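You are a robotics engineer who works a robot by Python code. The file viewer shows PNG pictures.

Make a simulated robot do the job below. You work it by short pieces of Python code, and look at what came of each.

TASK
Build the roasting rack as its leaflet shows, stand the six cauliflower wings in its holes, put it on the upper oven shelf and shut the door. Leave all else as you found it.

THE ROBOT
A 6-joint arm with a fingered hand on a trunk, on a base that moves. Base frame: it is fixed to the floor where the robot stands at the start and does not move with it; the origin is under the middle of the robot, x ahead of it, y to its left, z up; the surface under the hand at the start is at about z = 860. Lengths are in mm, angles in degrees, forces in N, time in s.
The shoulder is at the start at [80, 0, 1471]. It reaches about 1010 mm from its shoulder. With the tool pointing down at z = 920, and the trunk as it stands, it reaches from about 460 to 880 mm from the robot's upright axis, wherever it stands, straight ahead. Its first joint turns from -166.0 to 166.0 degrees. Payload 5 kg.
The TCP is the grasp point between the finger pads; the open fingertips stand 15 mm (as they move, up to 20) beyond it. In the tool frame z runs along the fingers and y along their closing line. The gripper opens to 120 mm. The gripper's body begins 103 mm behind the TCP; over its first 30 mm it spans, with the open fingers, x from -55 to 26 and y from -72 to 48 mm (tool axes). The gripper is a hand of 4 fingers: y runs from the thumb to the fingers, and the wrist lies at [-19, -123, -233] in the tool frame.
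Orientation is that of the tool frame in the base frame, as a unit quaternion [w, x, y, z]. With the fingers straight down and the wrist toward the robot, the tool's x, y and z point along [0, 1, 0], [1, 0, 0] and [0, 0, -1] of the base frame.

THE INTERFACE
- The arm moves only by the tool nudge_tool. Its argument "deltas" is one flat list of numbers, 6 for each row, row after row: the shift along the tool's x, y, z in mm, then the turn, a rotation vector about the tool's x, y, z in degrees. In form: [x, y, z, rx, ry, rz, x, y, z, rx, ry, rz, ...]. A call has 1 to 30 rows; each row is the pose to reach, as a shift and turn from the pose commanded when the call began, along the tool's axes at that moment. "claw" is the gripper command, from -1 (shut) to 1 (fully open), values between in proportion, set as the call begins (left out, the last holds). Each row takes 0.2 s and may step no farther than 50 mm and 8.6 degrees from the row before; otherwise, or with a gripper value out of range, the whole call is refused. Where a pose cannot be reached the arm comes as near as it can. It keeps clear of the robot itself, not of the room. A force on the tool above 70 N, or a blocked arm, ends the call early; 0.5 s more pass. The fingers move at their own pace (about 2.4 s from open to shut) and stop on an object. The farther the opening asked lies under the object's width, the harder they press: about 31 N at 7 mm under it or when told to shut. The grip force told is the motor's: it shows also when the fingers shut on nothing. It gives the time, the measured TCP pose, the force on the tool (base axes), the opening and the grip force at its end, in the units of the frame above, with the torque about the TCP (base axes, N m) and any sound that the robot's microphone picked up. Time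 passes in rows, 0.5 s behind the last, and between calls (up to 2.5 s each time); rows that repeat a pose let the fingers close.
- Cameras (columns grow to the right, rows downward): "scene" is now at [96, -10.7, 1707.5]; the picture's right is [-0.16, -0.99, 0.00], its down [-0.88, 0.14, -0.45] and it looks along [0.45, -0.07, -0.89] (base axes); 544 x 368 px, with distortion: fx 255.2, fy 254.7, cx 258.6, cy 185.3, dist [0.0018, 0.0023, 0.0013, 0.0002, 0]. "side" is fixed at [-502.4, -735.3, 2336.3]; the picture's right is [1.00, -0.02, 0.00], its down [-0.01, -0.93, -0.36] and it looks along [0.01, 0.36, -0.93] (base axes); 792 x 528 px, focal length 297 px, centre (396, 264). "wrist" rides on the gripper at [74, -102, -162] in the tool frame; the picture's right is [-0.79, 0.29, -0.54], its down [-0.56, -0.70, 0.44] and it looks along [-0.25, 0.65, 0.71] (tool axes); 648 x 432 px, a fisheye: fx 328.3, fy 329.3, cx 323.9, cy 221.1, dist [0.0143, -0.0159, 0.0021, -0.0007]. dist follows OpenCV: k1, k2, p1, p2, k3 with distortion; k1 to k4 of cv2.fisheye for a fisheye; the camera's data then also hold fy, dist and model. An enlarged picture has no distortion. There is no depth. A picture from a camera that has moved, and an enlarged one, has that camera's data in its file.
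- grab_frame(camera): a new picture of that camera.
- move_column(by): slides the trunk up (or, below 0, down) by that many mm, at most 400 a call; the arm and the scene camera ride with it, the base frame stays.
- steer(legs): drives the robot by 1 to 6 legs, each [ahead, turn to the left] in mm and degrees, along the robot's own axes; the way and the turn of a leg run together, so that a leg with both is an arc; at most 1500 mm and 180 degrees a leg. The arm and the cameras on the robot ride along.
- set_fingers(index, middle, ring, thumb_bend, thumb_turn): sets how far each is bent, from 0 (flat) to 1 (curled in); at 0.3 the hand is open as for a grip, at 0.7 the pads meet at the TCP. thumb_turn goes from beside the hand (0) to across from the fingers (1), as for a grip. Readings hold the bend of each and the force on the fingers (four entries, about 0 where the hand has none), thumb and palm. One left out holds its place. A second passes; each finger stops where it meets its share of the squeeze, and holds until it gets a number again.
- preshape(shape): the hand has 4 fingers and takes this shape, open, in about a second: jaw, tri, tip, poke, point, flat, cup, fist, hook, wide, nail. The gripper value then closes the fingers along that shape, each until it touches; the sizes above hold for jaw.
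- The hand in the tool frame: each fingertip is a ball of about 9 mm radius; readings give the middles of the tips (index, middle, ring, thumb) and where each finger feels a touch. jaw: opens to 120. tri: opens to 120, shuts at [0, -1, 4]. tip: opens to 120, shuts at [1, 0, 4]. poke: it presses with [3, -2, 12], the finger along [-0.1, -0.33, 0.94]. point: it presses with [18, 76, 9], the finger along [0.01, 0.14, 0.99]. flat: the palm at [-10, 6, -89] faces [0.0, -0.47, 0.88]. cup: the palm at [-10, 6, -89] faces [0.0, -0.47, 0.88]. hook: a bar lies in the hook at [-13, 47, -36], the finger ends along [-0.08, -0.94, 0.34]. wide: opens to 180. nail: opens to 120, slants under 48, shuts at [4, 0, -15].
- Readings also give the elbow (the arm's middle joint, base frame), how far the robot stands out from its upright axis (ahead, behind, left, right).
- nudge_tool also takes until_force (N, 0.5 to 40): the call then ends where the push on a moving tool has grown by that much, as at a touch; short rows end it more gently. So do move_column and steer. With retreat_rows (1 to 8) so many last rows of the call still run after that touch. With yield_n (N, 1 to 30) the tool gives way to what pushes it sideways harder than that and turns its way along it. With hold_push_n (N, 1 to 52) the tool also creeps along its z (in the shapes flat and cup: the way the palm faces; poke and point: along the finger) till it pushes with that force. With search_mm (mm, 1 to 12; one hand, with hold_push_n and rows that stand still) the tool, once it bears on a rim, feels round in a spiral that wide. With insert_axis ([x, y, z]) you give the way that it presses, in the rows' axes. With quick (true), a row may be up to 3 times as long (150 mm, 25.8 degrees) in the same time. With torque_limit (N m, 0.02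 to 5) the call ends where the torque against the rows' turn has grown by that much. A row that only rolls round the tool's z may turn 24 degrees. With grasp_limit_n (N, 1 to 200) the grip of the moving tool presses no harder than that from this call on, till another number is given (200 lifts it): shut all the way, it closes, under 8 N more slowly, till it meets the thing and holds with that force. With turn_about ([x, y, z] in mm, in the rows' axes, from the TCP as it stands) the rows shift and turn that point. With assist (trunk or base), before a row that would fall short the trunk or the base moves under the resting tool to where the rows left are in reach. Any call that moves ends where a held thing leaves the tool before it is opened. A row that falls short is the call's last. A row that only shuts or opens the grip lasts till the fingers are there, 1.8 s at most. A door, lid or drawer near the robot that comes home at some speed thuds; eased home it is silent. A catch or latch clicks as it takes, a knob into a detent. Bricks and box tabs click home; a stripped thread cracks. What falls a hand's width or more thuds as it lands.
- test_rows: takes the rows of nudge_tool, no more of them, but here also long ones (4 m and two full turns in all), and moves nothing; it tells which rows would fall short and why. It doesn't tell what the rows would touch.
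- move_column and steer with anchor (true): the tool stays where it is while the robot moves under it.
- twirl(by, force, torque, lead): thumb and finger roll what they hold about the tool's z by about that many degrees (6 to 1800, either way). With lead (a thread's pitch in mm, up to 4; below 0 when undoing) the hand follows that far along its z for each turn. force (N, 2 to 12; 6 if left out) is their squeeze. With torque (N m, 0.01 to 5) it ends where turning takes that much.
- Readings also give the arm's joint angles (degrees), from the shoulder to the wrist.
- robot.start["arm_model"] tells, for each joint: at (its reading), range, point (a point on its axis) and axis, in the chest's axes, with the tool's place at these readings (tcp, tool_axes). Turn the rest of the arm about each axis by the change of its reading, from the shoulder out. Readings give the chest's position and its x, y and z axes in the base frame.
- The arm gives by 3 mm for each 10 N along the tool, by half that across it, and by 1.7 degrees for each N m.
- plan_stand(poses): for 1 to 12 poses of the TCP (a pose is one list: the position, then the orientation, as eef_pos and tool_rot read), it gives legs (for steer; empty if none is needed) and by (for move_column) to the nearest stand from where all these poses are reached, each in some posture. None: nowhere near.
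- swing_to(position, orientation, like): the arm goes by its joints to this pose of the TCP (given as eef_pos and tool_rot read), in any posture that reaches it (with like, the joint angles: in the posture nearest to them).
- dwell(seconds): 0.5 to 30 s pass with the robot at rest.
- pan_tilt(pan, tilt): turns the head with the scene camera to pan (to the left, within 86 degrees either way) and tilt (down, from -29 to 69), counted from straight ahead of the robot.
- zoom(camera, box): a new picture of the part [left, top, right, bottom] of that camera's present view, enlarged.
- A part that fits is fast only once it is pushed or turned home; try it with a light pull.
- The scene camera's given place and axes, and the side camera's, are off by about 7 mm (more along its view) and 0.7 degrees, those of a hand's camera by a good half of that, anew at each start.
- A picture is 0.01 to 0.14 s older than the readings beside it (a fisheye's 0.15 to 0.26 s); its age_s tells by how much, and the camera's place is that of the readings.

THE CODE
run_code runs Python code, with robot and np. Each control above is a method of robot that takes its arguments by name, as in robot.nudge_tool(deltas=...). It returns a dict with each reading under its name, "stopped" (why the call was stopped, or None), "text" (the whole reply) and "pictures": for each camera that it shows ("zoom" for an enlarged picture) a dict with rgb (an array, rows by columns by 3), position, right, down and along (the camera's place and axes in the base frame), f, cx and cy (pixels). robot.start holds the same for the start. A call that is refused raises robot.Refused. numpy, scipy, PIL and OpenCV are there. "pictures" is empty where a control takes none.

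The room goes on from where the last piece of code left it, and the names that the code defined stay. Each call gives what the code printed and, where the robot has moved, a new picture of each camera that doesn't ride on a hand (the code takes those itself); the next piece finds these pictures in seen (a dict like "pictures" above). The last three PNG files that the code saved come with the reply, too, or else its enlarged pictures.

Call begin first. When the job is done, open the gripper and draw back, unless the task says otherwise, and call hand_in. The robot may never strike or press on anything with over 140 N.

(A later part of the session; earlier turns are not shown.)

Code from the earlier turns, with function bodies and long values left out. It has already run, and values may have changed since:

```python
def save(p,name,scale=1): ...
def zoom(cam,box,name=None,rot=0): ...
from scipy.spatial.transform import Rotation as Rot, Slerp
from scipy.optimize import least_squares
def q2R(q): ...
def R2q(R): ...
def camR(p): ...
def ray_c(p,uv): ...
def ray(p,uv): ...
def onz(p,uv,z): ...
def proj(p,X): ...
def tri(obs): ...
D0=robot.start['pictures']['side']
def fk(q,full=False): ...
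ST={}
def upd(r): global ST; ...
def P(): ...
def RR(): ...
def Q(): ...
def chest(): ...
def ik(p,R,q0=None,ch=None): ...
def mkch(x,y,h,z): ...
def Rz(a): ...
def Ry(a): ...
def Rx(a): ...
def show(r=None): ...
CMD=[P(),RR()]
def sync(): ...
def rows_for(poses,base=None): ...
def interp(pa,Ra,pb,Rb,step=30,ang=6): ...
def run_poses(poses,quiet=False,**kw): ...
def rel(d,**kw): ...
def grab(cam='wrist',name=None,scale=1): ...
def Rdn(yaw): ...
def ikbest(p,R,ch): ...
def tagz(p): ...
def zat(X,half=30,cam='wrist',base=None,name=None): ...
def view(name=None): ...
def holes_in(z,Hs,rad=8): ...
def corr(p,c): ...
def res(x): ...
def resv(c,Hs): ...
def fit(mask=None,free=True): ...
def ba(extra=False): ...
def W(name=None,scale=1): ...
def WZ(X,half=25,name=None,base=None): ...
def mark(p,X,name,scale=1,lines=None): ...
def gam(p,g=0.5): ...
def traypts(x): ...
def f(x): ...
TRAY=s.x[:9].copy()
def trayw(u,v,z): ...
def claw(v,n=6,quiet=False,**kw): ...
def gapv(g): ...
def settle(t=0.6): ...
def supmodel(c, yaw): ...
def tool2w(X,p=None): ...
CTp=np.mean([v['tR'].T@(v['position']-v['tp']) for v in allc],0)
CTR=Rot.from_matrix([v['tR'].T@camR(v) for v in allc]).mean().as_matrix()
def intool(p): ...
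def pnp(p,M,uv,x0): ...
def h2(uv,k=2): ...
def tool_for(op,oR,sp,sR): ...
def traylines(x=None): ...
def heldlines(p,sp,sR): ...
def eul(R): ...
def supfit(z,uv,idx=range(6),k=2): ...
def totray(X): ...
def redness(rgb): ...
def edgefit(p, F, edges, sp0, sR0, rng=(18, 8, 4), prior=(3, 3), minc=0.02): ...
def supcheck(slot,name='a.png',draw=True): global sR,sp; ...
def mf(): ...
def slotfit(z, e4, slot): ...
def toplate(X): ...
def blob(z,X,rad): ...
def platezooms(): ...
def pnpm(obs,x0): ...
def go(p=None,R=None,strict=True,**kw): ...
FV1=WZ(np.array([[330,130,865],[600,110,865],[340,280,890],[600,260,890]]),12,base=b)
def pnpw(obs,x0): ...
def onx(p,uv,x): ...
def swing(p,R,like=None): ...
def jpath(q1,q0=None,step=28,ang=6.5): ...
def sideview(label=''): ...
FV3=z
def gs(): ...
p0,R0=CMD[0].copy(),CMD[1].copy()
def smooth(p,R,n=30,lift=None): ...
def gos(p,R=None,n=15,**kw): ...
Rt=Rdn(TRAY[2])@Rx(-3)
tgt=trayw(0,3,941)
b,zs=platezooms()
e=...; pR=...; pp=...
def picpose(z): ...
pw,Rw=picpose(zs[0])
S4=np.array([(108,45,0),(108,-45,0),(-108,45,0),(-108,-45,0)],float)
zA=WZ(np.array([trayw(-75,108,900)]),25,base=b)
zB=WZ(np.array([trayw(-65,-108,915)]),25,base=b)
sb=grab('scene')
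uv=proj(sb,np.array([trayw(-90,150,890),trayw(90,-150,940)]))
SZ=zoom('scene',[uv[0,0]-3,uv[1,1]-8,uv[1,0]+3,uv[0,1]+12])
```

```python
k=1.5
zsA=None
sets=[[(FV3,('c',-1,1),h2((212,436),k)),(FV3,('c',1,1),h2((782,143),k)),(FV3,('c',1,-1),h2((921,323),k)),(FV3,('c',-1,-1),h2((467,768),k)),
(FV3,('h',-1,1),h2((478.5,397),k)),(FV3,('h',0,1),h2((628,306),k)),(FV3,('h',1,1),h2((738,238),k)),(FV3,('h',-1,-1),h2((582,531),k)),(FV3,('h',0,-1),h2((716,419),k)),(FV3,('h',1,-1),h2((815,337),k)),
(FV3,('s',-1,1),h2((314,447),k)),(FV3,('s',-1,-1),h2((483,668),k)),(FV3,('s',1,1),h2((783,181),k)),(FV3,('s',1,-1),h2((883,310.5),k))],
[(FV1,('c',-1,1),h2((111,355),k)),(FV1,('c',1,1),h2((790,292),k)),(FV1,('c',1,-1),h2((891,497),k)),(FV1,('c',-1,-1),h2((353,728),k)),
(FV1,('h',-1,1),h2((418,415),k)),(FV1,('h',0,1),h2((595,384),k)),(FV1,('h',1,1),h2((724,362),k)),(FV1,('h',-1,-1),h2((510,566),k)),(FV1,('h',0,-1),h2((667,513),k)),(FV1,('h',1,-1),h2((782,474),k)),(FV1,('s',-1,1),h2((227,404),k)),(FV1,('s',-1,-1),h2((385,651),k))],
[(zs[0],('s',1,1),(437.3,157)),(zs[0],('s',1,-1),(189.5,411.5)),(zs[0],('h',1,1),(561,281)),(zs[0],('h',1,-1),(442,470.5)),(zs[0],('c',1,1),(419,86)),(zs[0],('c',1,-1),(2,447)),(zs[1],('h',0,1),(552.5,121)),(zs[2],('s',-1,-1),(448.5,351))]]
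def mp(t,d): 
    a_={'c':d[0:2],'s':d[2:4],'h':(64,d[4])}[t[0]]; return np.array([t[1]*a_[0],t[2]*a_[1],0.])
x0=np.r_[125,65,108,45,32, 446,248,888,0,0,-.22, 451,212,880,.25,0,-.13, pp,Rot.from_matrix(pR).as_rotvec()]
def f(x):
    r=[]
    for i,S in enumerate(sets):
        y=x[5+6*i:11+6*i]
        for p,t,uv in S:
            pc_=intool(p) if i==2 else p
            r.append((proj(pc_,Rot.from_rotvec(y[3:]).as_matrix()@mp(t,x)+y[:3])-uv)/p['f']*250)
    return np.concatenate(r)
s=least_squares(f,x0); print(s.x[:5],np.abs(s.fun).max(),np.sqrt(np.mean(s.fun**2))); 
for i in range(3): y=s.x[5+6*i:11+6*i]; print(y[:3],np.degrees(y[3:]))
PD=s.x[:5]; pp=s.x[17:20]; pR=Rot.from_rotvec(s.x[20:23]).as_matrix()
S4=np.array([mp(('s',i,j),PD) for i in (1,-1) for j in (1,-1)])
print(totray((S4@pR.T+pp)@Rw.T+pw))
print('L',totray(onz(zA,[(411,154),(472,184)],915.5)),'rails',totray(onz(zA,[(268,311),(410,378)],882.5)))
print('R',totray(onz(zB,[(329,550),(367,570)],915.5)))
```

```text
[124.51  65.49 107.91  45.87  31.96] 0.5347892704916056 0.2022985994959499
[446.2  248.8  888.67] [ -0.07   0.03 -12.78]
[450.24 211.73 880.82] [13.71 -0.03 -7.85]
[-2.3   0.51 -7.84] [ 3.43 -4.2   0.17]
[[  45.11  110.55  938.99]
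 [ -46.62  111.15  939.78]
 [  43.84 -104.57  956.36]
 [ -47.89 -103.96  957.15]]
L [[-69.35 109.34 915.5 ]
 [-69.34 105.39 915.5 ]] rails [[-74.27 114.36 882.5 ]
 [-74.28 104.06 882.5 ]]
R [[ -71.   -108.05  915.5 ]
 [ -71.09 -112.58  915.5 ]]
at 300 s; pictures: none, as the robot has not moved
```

```python
def move_obj(cur_p,cur_R,new_p,new_R):
    # rigid correction applied to the commanded tool pose
    dR=new_R@cur_R.T
    return np.array(new_p)+dR@(CMD[0]+(P()*0)-TOOLNOW[0]+(TOOLNOW[0]-cur_p))-dR@(CMD[0]-TOOLNOW[0])+(CMD[0]-TOOLNOW[0]),dR@CMD[1]
TOOLNOW=(pw,Rw)
cp_,cR_=Rw@pp+pw,Rw@pR
p,R=move_obj(cp_,cR_,trayw(-0.15,-0.8,935.5),Rdn(TRAY[2]-0.4)); print(p,CMD[0],eul(CMD[1].T@R))
gos(p,R,n=8); gs()
b,zs=platezooms()
zA=WZ(tool2w([[106,-45,0]]),28,base=b); zC=WZ(tool2w([[106,45,0]]),22,base=b);
save(np.hstack([gam(z,.7) for z in zs]),'a.png'); save(np.hstack([gam(zA,.6),gam(zC,.6)]),'b.png')
sb=grab('scene'); uv=proj(sb,np.array([trayw(-90,150,890),trayw(90,-150,940)])); SZ=zoom('scene',[uv[0,0]-3,uv[1,1]-8,uv[1,0]+3,uv[0,1]+12]); save(gam(SZ,.7),'c.png',2)
```

```text
[425.31 -42.39 928.63] [424.27 -38.83 941.  ] [-0.52  4.6   0.28]
t 301.8 pos [423.6 -41.  927.4] F [-0.7 -0.9 -2.9] T [ 0.   -0.04 -0.01] gap 128.7 grip 18.0 q [ 12.   -8.1 105.8   9.8 -58.   -8.2] stopped None {}
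   touch [[8.4, 66.6, -2.1], [-14.2, 66.0, 0.6], [-35.0, 66.5, -3.4], [-0.3, -65.2, -9.9]] ff [10.0, 7.9, 5.9, 0.1, 22.5] gap 128.7
at 302 s; pictures: scene, side, a.png, b.png, c.png
```

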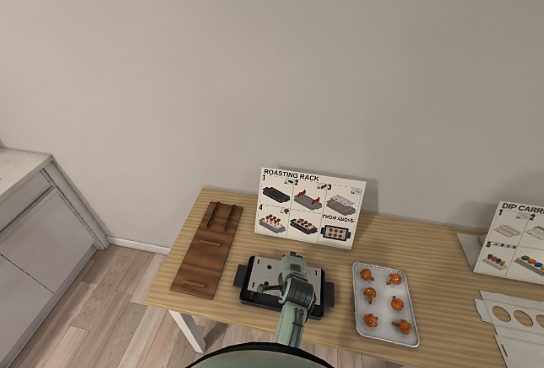

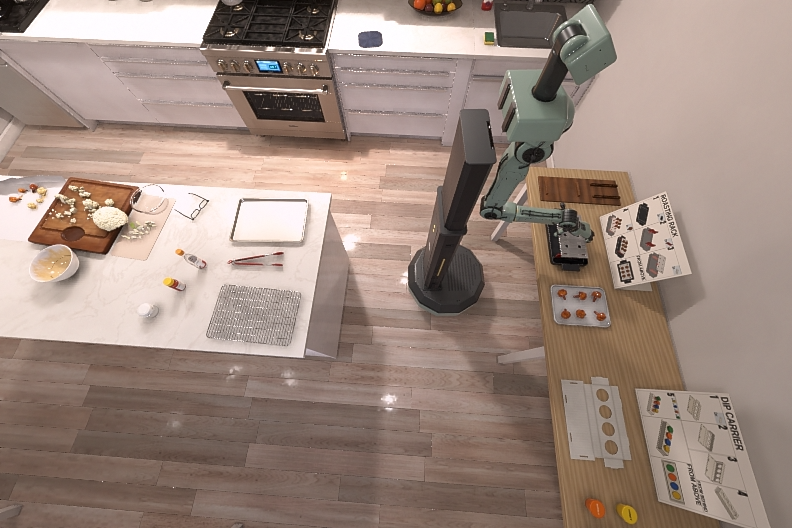

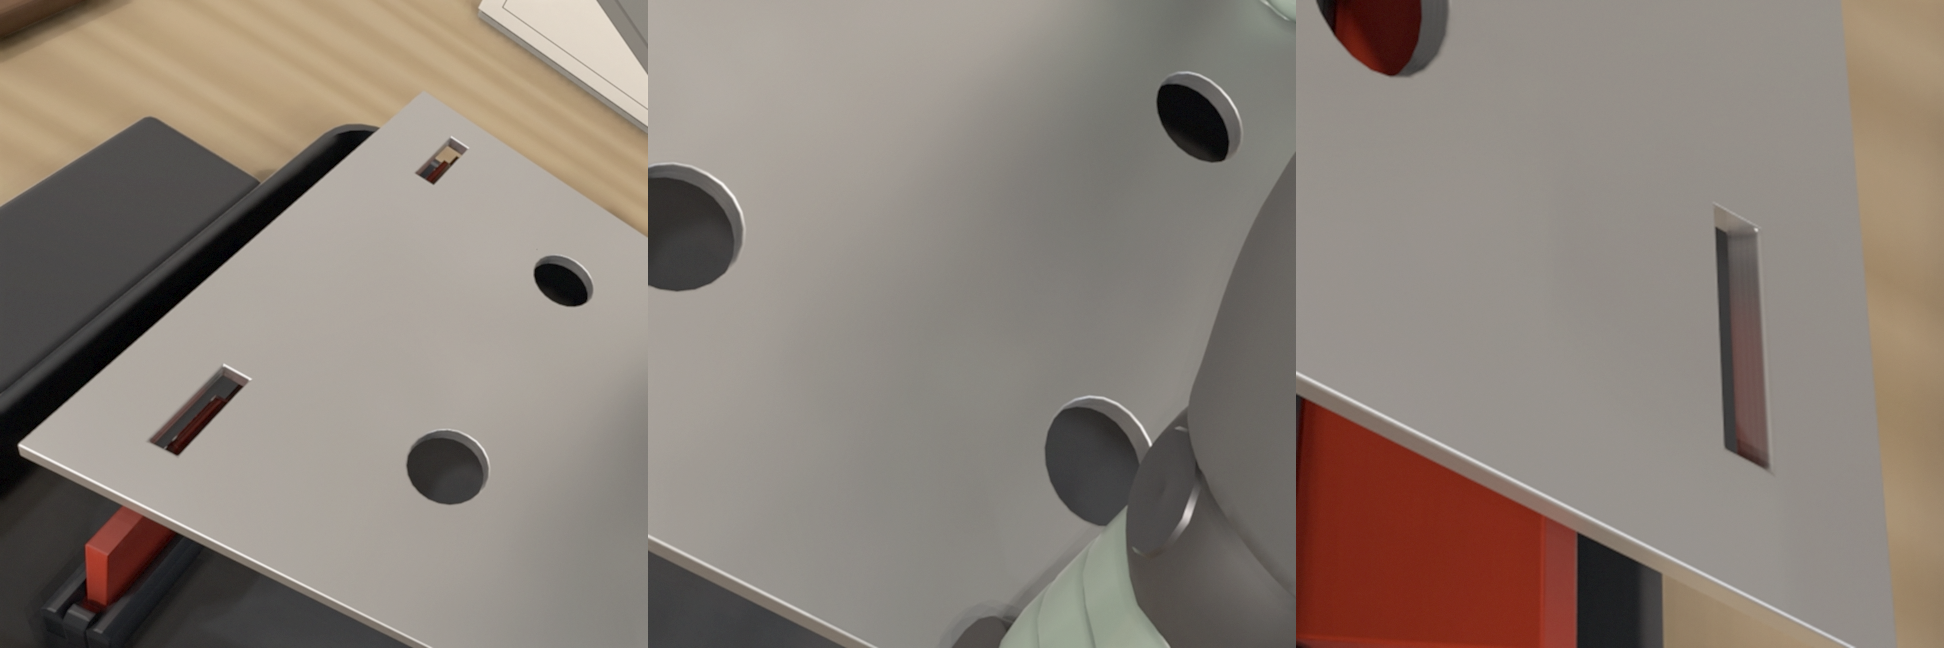

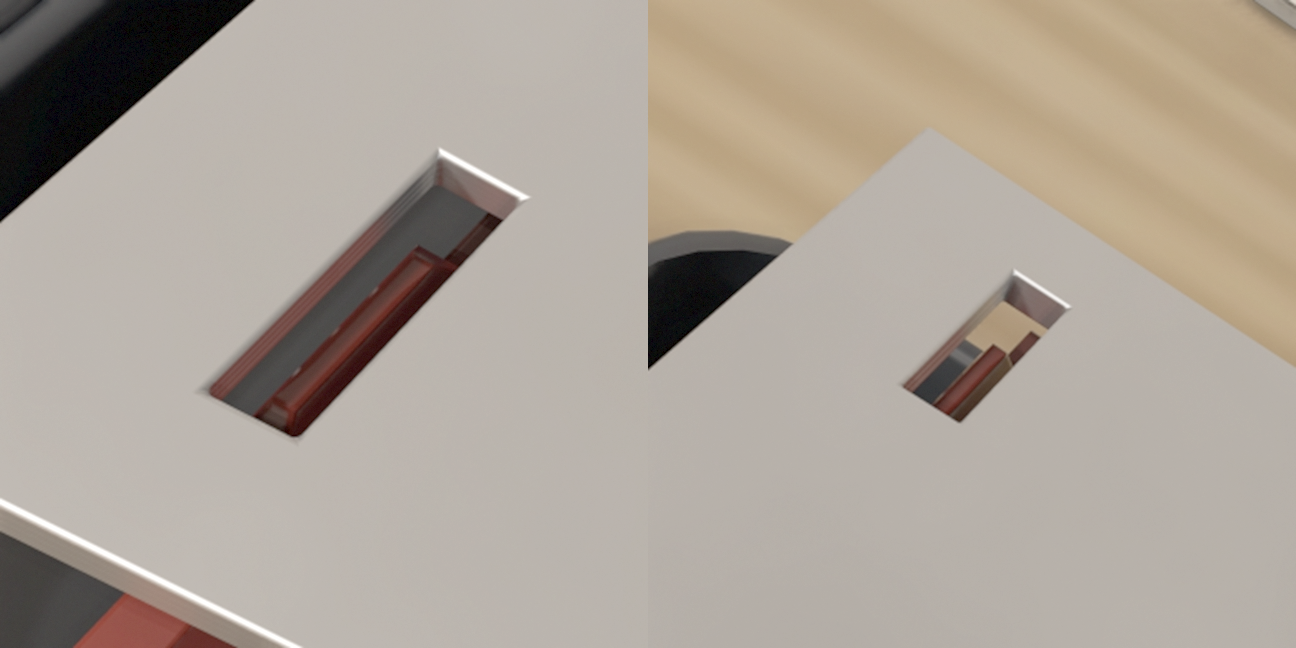

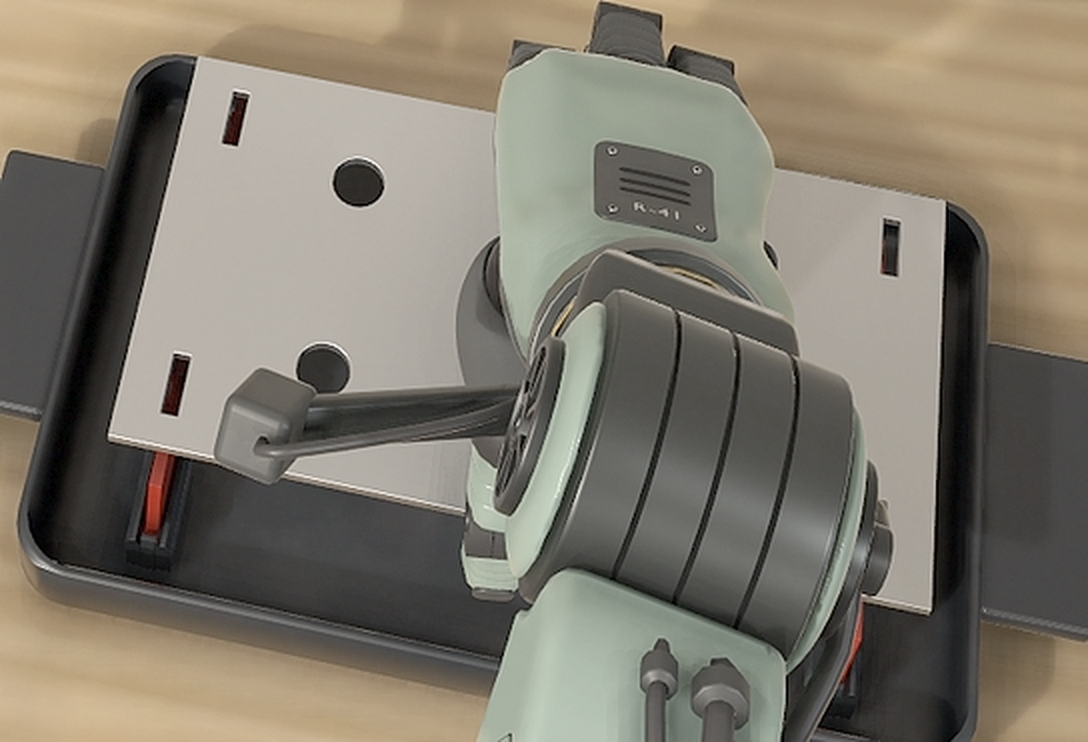

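```python
pp,pR,e=pnpm([(zs[0],mp(('s',1,1),PD),(442,160)),(zs[0],mp(('s',1,-1),PD),(201,409.5)),(zs[0],(64,32,0),(563.5,280.5)),(zs[0],(64,-32,0),(448,466.5)),(zs[0],mp(('c',1,1),PD),(424,92)),(zs[0],mp(('c',1,-1),PD),(18,444)),
 (zs[1],(0,32,0),(551.5,116.5)),(zs[2],mp(('s',-1,-1),PD),(446.5,336))],[0,0,-4,0,0,0])
pw,Rw=picpose(zs[0]); print(pp,eul(pR),np.abs(e).max())
SW=totray((S4@pR.T+pp)@Rw.T+pw); print(SW)
print('tab near',totray(onz(zA,[(424,259),(287,407)],927.8)),'slot',totray(onz(zA,[(440,150),(529,198),(300,444),(199,391)],SW[1,2])))
print('tab far end',totray(onz(zC,[(999-648,349)],927.8)))
print('L',totray(onz(zs[0],[(86,543),(106,553)],915.8)),'R',totray(onz(zs[2],[(1543-1296,580),(1577-1296,580)],916.5)))
```

```text
[-2.35  0.52 -7.75] [ 3.61 -4.28  0.04] 0.23161838192392276
[[  47.05  106.23  934.48]
 [ -44.68  106.14  934.55]
 [  47.27 -109.59  934.11]
 [ -44.47 -109.68  934.17]]
tab near [[-38.19 106.9  927.8 ]
 [-50.33 106.68 927.8 ]] slot [[-34.67 108.89 934.55]
 [-34.64 103.08 934.55]
 [-54.5  102.96 934.55]
 [-54.44 108.9  934.55]]
tab far end [ 54.58 107.04 927.8 ]
L [[-68.28 109.35 915.8 ]
 [-68.35 105.63 915.8 ]] R [[ -64.71 -103.46  916.5 ]
 [ -63.5  -107.48  916.5 ]]
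at 302 s; pictures: none, as the robot has not moved
```

```python
rel(Rz(TRAY[2])@np.array([0.3,1.3,-1.5]),step=1); settle(0.6); gs()
b=W(); zA=WZ(tool2w([[106,-45,0]]),28,base=b); zB=WZ(np.array([trayw(-60,-108,920)]),30,base=b)
sb=grab('scene'); u1=proj(sb,trayw(46,-108,932)); u2=proj(sb,trayw(46,108,932))
S1=zoom('scene',[u1[0]-12,u1[1]-10,u1[0]+12,u1[1]+10]); S2=zoom('scene',[u2[0]-12,u2[1]-10,u2[0]+12,u2[1]+10])
save(np.hstack([gam(zA,.6),gam(zB,.6)]),'a.png'); save(np.hstack([gam(S2,.5),gam(S1,.5)]),'b.png',1.5)
u=proj(D0,trayw(0,-108,925)); D1=zoom('side',[u[0]-22,u[1]-15,u[0]+22,u[1]+15]); save(gam(D1,.7),'c.png')
```

```text
t 302.6 pos [424.8 -40.4 927.3] F [-0.1  0.5 -3.8] T [ 0.06 -0.03  0.  ] gap 128.7 grip 18.0 q [ 11.8  -8.2 105.7   9.6 -57.8  -8. ] stopped None {}
   touch [[8.0, 67.0, -2.9], [-14.9, 66.3, -0.1], [-35.1, 66.6, -2.7], [0.2, -64.9, -10.0]] ff [10.1, 7.8, 5.8, 0.0, 22.5] gap 128.7
at 303 s; pictures: scene, side, a.png, b.png, c.png
```

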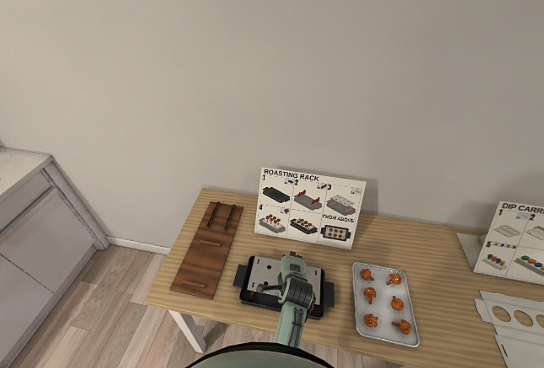

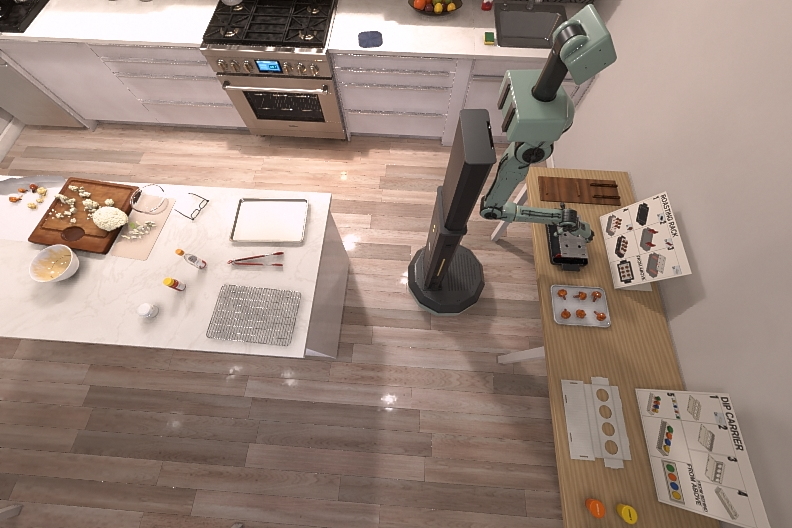

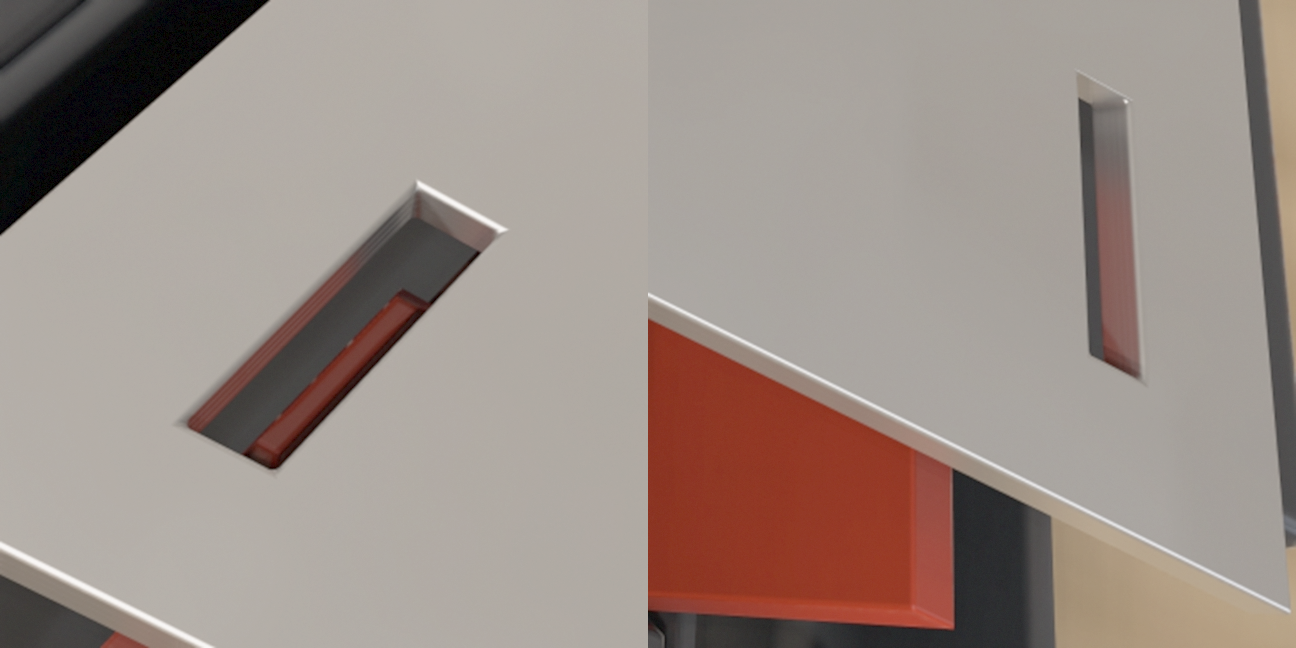

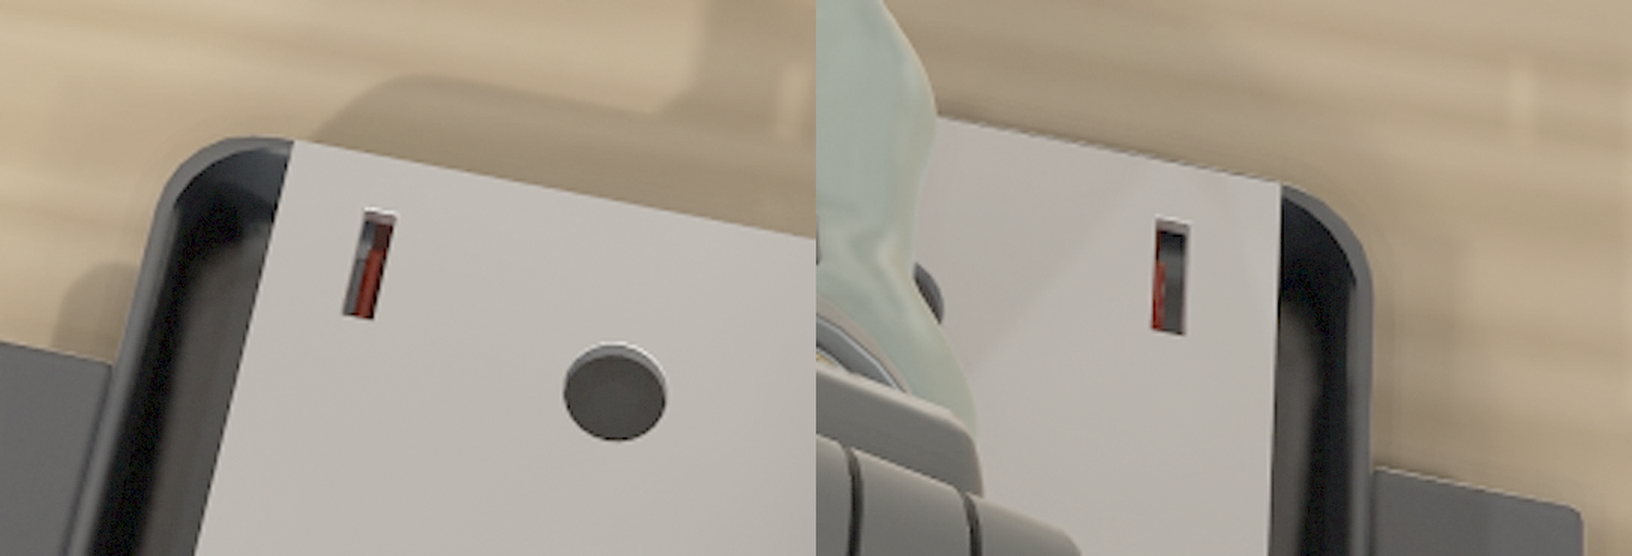

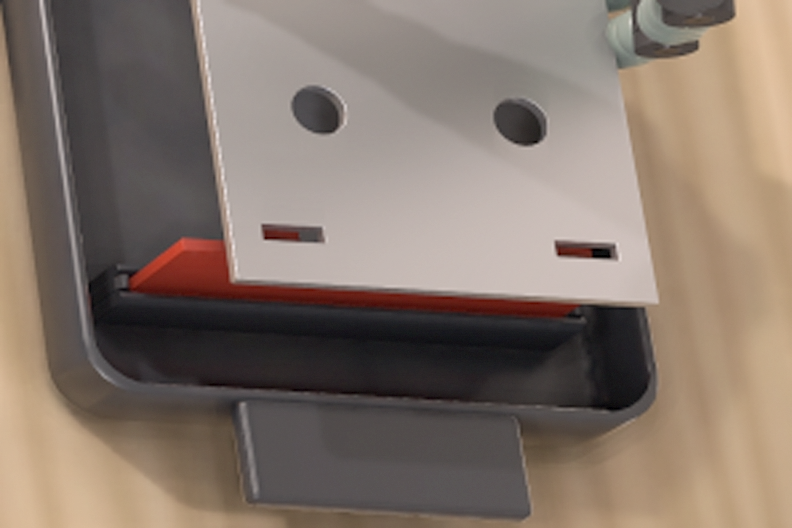

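```python
rel([0,0,-22],step=1.3,until_force=4); settle(0.6); show(); print(mf()); gs()
b,zs=platezooms()
save(np.hstack([gam(z,.7) for z in zs]),'a.png')
u=proj(D0,trayw(0,-108,925)); D1=zoom('side',[u[0]-22,u[1]-15,u[0]+22,u[1]+15]); save(gam(D1,.7),'c.png')
```

```text
t 306.3 pos [424.6 -39.7 912.6] F [-0.5  0.4 -1.9] T [0.03 0.06 0.01] gap 128.6 grip 17.9 q [ 11.6  -8.1 103.4   9.8 -55.5  -8.3] stopped stopped in row 13: the force on the tool changed by as much as was asked; the commanded pose now lies on the row's line, as far along as the tool got {}
t 306.9 pos [424.6 -39.7 912.6] F [-0.6 -0.1 -2. ] T [ 0.02 -0.01  0.02] gap 128.6 grip 18.4 q [ 11.6  -8.1 103.4   9.8 -55.5  -8.3] stopped None {}
[-0.35 -0.42 -1.71]
   touch [[8.0, 67.7, -1.9], [-13.9, 65.5, -0.3], [-35.0, 66.1, -3.1], [0.0, -65.5, -9.6]] ff [10.2, 6.8, 5.6, 0.1, 22.5] gap 128.6
at 307 s; pictures: scene, side, a.png, c.png
```

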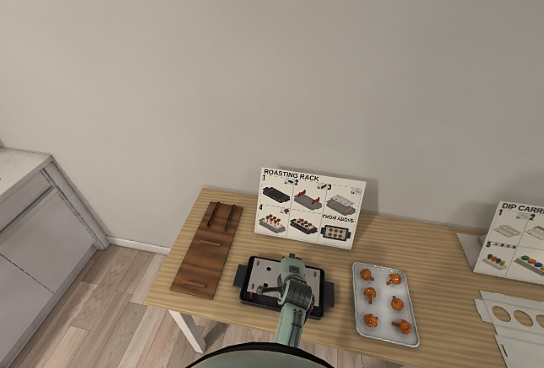

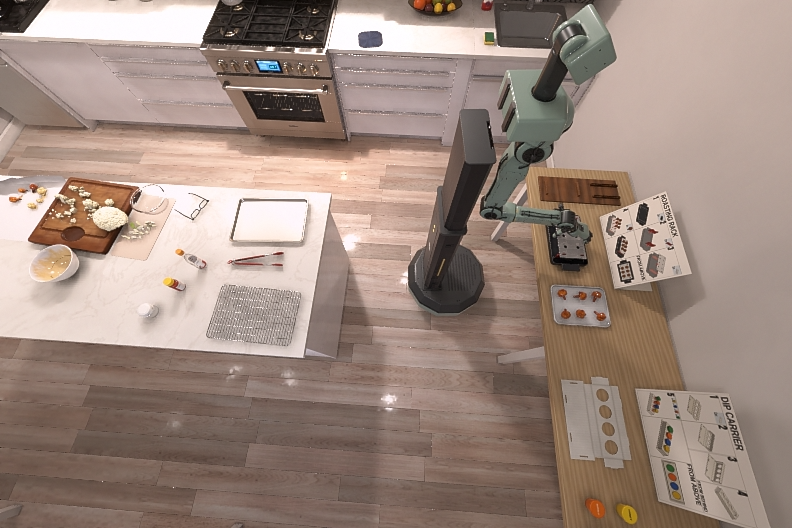

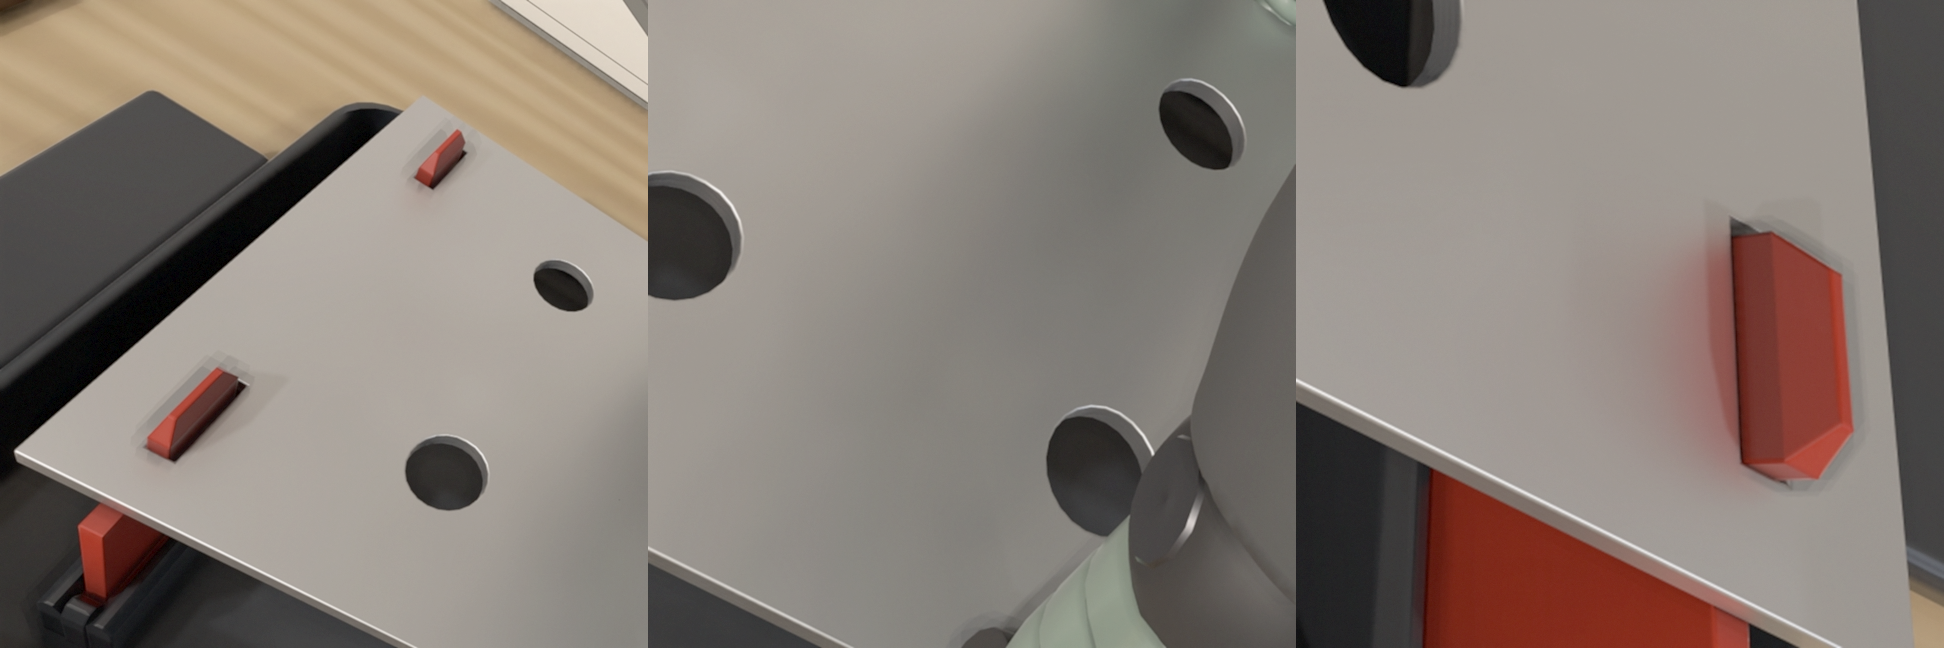

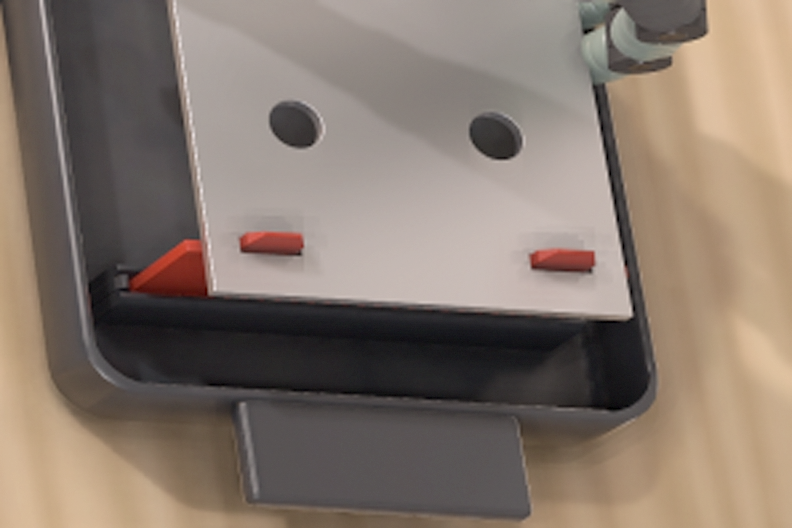

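```python
rel([0,0,-6],step=1,until_force=8); settle(); show(); print(mf())
claw(0.68,n=5); print(mf())
rel([0,0,90],step=12)
upd(robot.preshape(shape='jaw'))
go([440,-130,1040],Rdn(0)); settle()
b=W(); z=WZ(np.array([trayw(-70,125,918),trayw(70,125,918),trayw(-70,-125,918),trayw(70,-125,918)]),8,base=b); save(gam(z,.7),'a.png',1.3); RV1=z
go([430,-440,1030],Rdn(-15)); settle()
b=W('b.png',1.5); WT=np.array([[310,-290,870],[570,-310,870],[290,-480,870],[550,-500,870]]); WV1=WZ(WT,5,base=b); save(WV1,'c.png',1.5)
```

```text
t 308.6 pos [424.3 -40.  912.4] F [ 0.4  1.  -0.2] T [0.   0.   0.05] gap 128.7 grip 17.9 q [ 11.7  -8.1 103.3   9.9 -55.5  -8.5] stopped stopped in row 6: the force on the tool changed by as much as was asked; the commanded pose now lies on the row's line, as far along as the tool got {}
t 309.2 pos [424.4 -40.  912.4] F [-0.4  0.5 -0.5] T [0.   0.   0.08] gap 128.7 grip 17.8 q [ 11.7  -8.1 103.3   9.9 -55.5  -8.5] stopped None {}
[-0.42  0.02 -0.86]
t 311.3 pos [425.4 -39.1 911.1] F [-0.5 -0.1  0.3] T [ 0.   -0.01  0.02] gap 150.6 grip 0.0 q [ 11.7  -8.1 103.2   9.8 -55.3  -8.4] stopped None {}
   tips [[7.2, 84.3, -6.3], [-13.8, 85.1, -4.7], [-35.5, 85.8, -10.0], [0.5, -86.5, -7.0]] ff [0.0, 0.0, 0.0, 0.1, 0.0, 0.0] bend [0.24, 0.23, 0.22, 0.0, 1.0]
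[-0.17  0.3   0.07]
t 313.3 pos [ 424.8  -40.4 1002.5] F [ 1.   0.2 -0.1] T [ 0.02 -0.01 -0.03] gap 150.6 grip 0.0 q [ 11.8  -6.8 117.1   8.6 -70.4  -5.8] stopped None {}
t 315.7 pos [ 440.5 -130.2 1038.5] F [0.2 0.6 0.7] T [-0.02  0.    0.  ] gap 114.0 grip 0.1 q [ 23.2   3.2 114.6  13.7 -83.4 -20.2] stopped None {}
t 319.0 pos [ 426.8 -437.3 1028.5] F [-1.  -0.5  0.3] T [ 0.   -0.01  0.03] gap 114.0 grip 0.0 q [ 51.7  24.7  82.6  21.4 -77.1 -35.6] stopped None {}
at 320 s; pictures: scene, side, a.png, b.png, c.png
```

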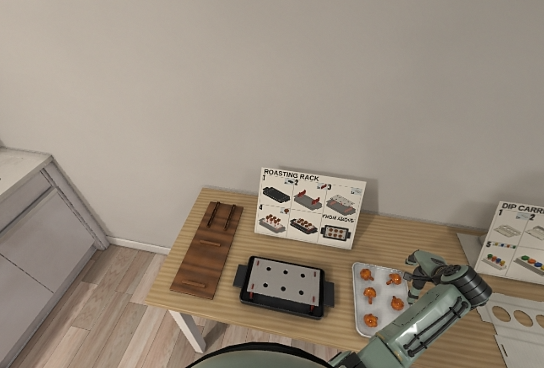

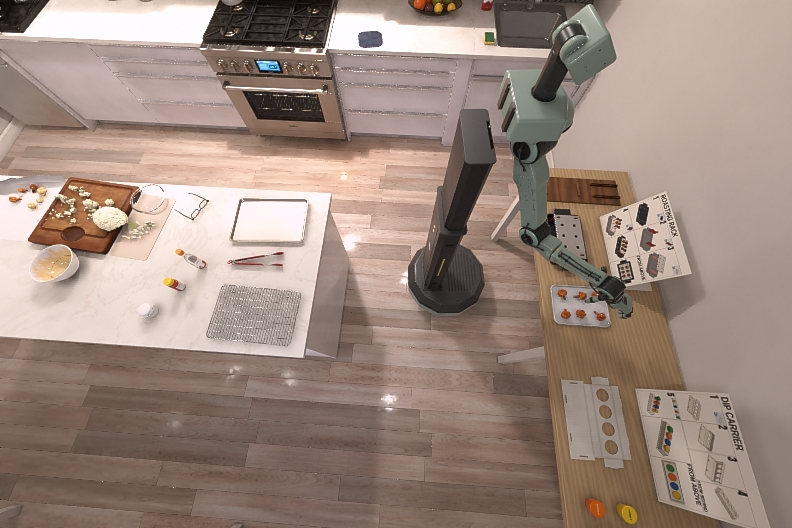

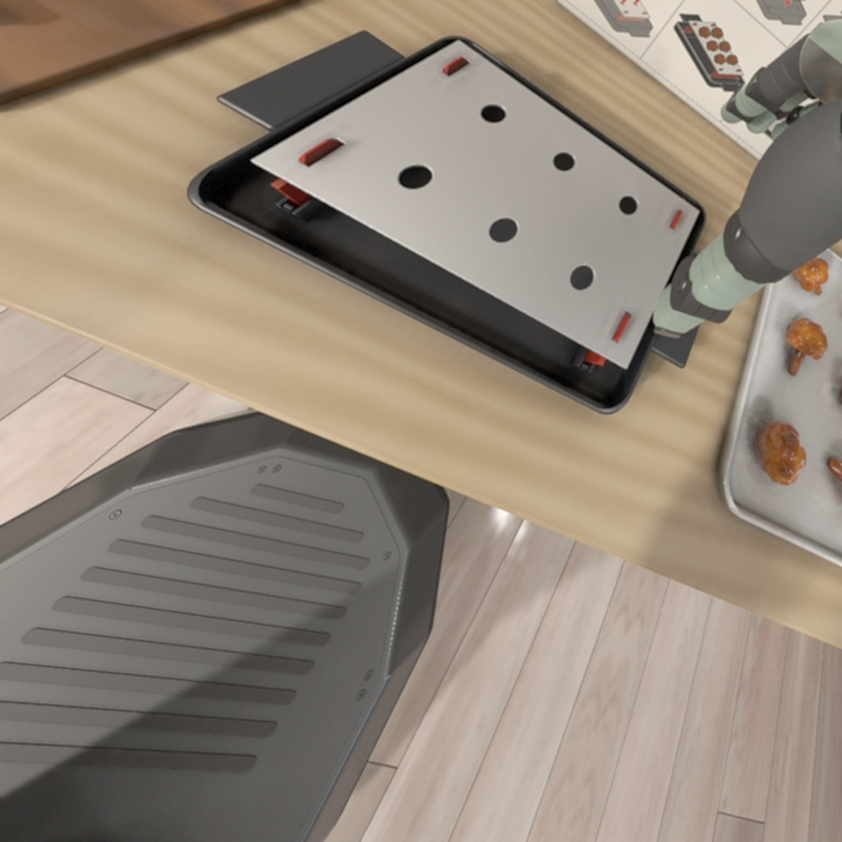

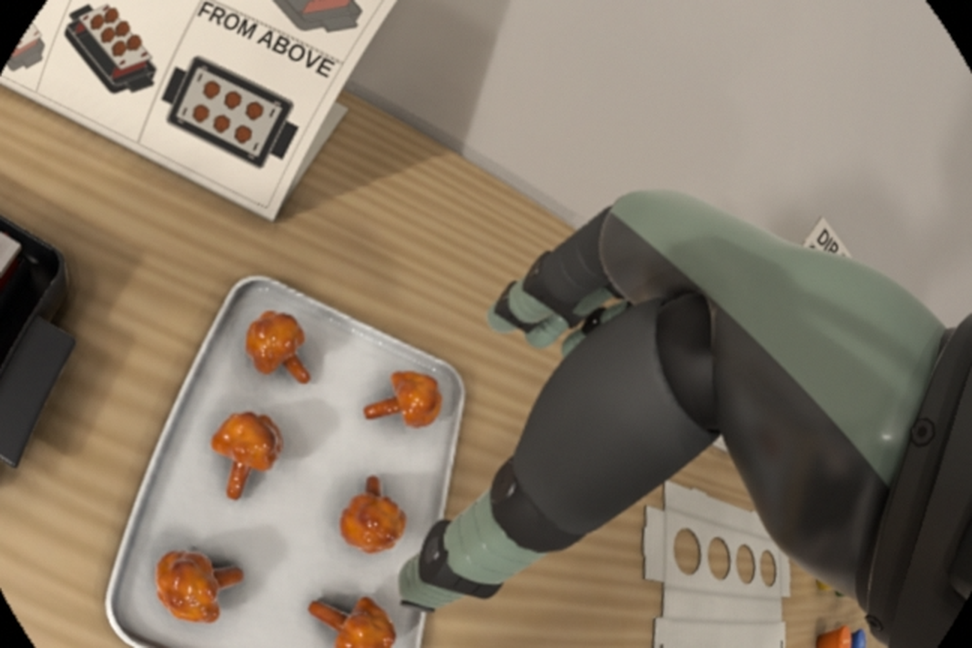

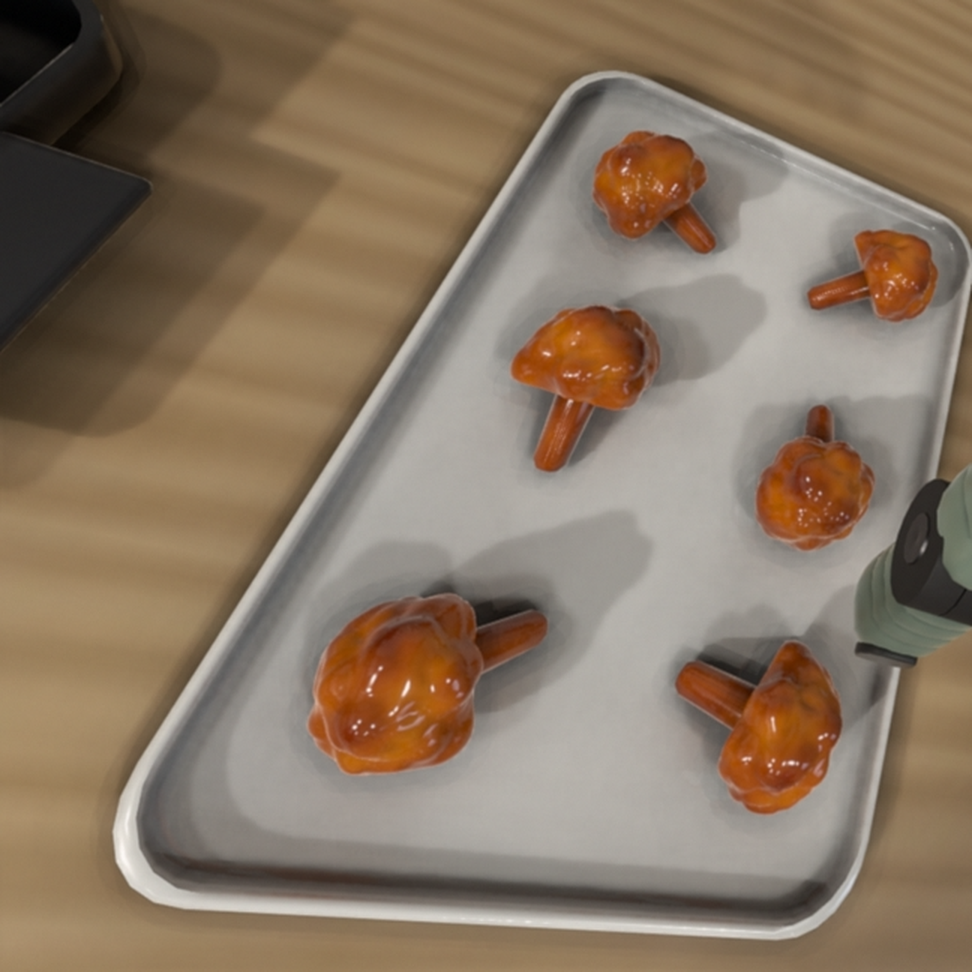

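```python
go([520,-420,1030],Rdn(35)); settle()
b=W(); WV2=WZ(WT,5,base=b); save(WV2,'a.png',1.5)
go([420,-360,1040],Rdn(-70)); settle()
b=W(); WV3=WZ(WT,5,base=b); save(WV3,'b.png',1.5)
X=onz(RV1,h2([(415,176),(504,230),(583,277),(494,113),(564,161),(628,205)],1.3),918); print(totray(X))
```

```text
t 321.9 pos [ 519.8 -420.  1028.1] F [0.8 0.1 0. ] T [ 0.01  0.   -0.02] gap 114.0 grip 0.1 q [ 47.6  54.2  28.2  37.2 -79.6 -88.3] stopped None {}
t 326.6 pos [ 419.9 -360.8 1038.1] F [ 0.   0.8 -0.6] T [ 0.03  0.   -0.01] gap 114.0 grip 0.1 q [ 32.7  14.5  99.8 -21.6 -84.   34.3] stopped None {}
[[-30.41  65.85 918.  ]
 [-30.67   0.72 918.  ]
 [-30.41 -63.88 918.  ]
 [ 34.43  65.2  918.  ]
 [ 34.06   1.17 918.  ]
 [ 33.61 -63.38 918.  ]]
at 327 s; pictures: scene, side, a.png, b.png
```

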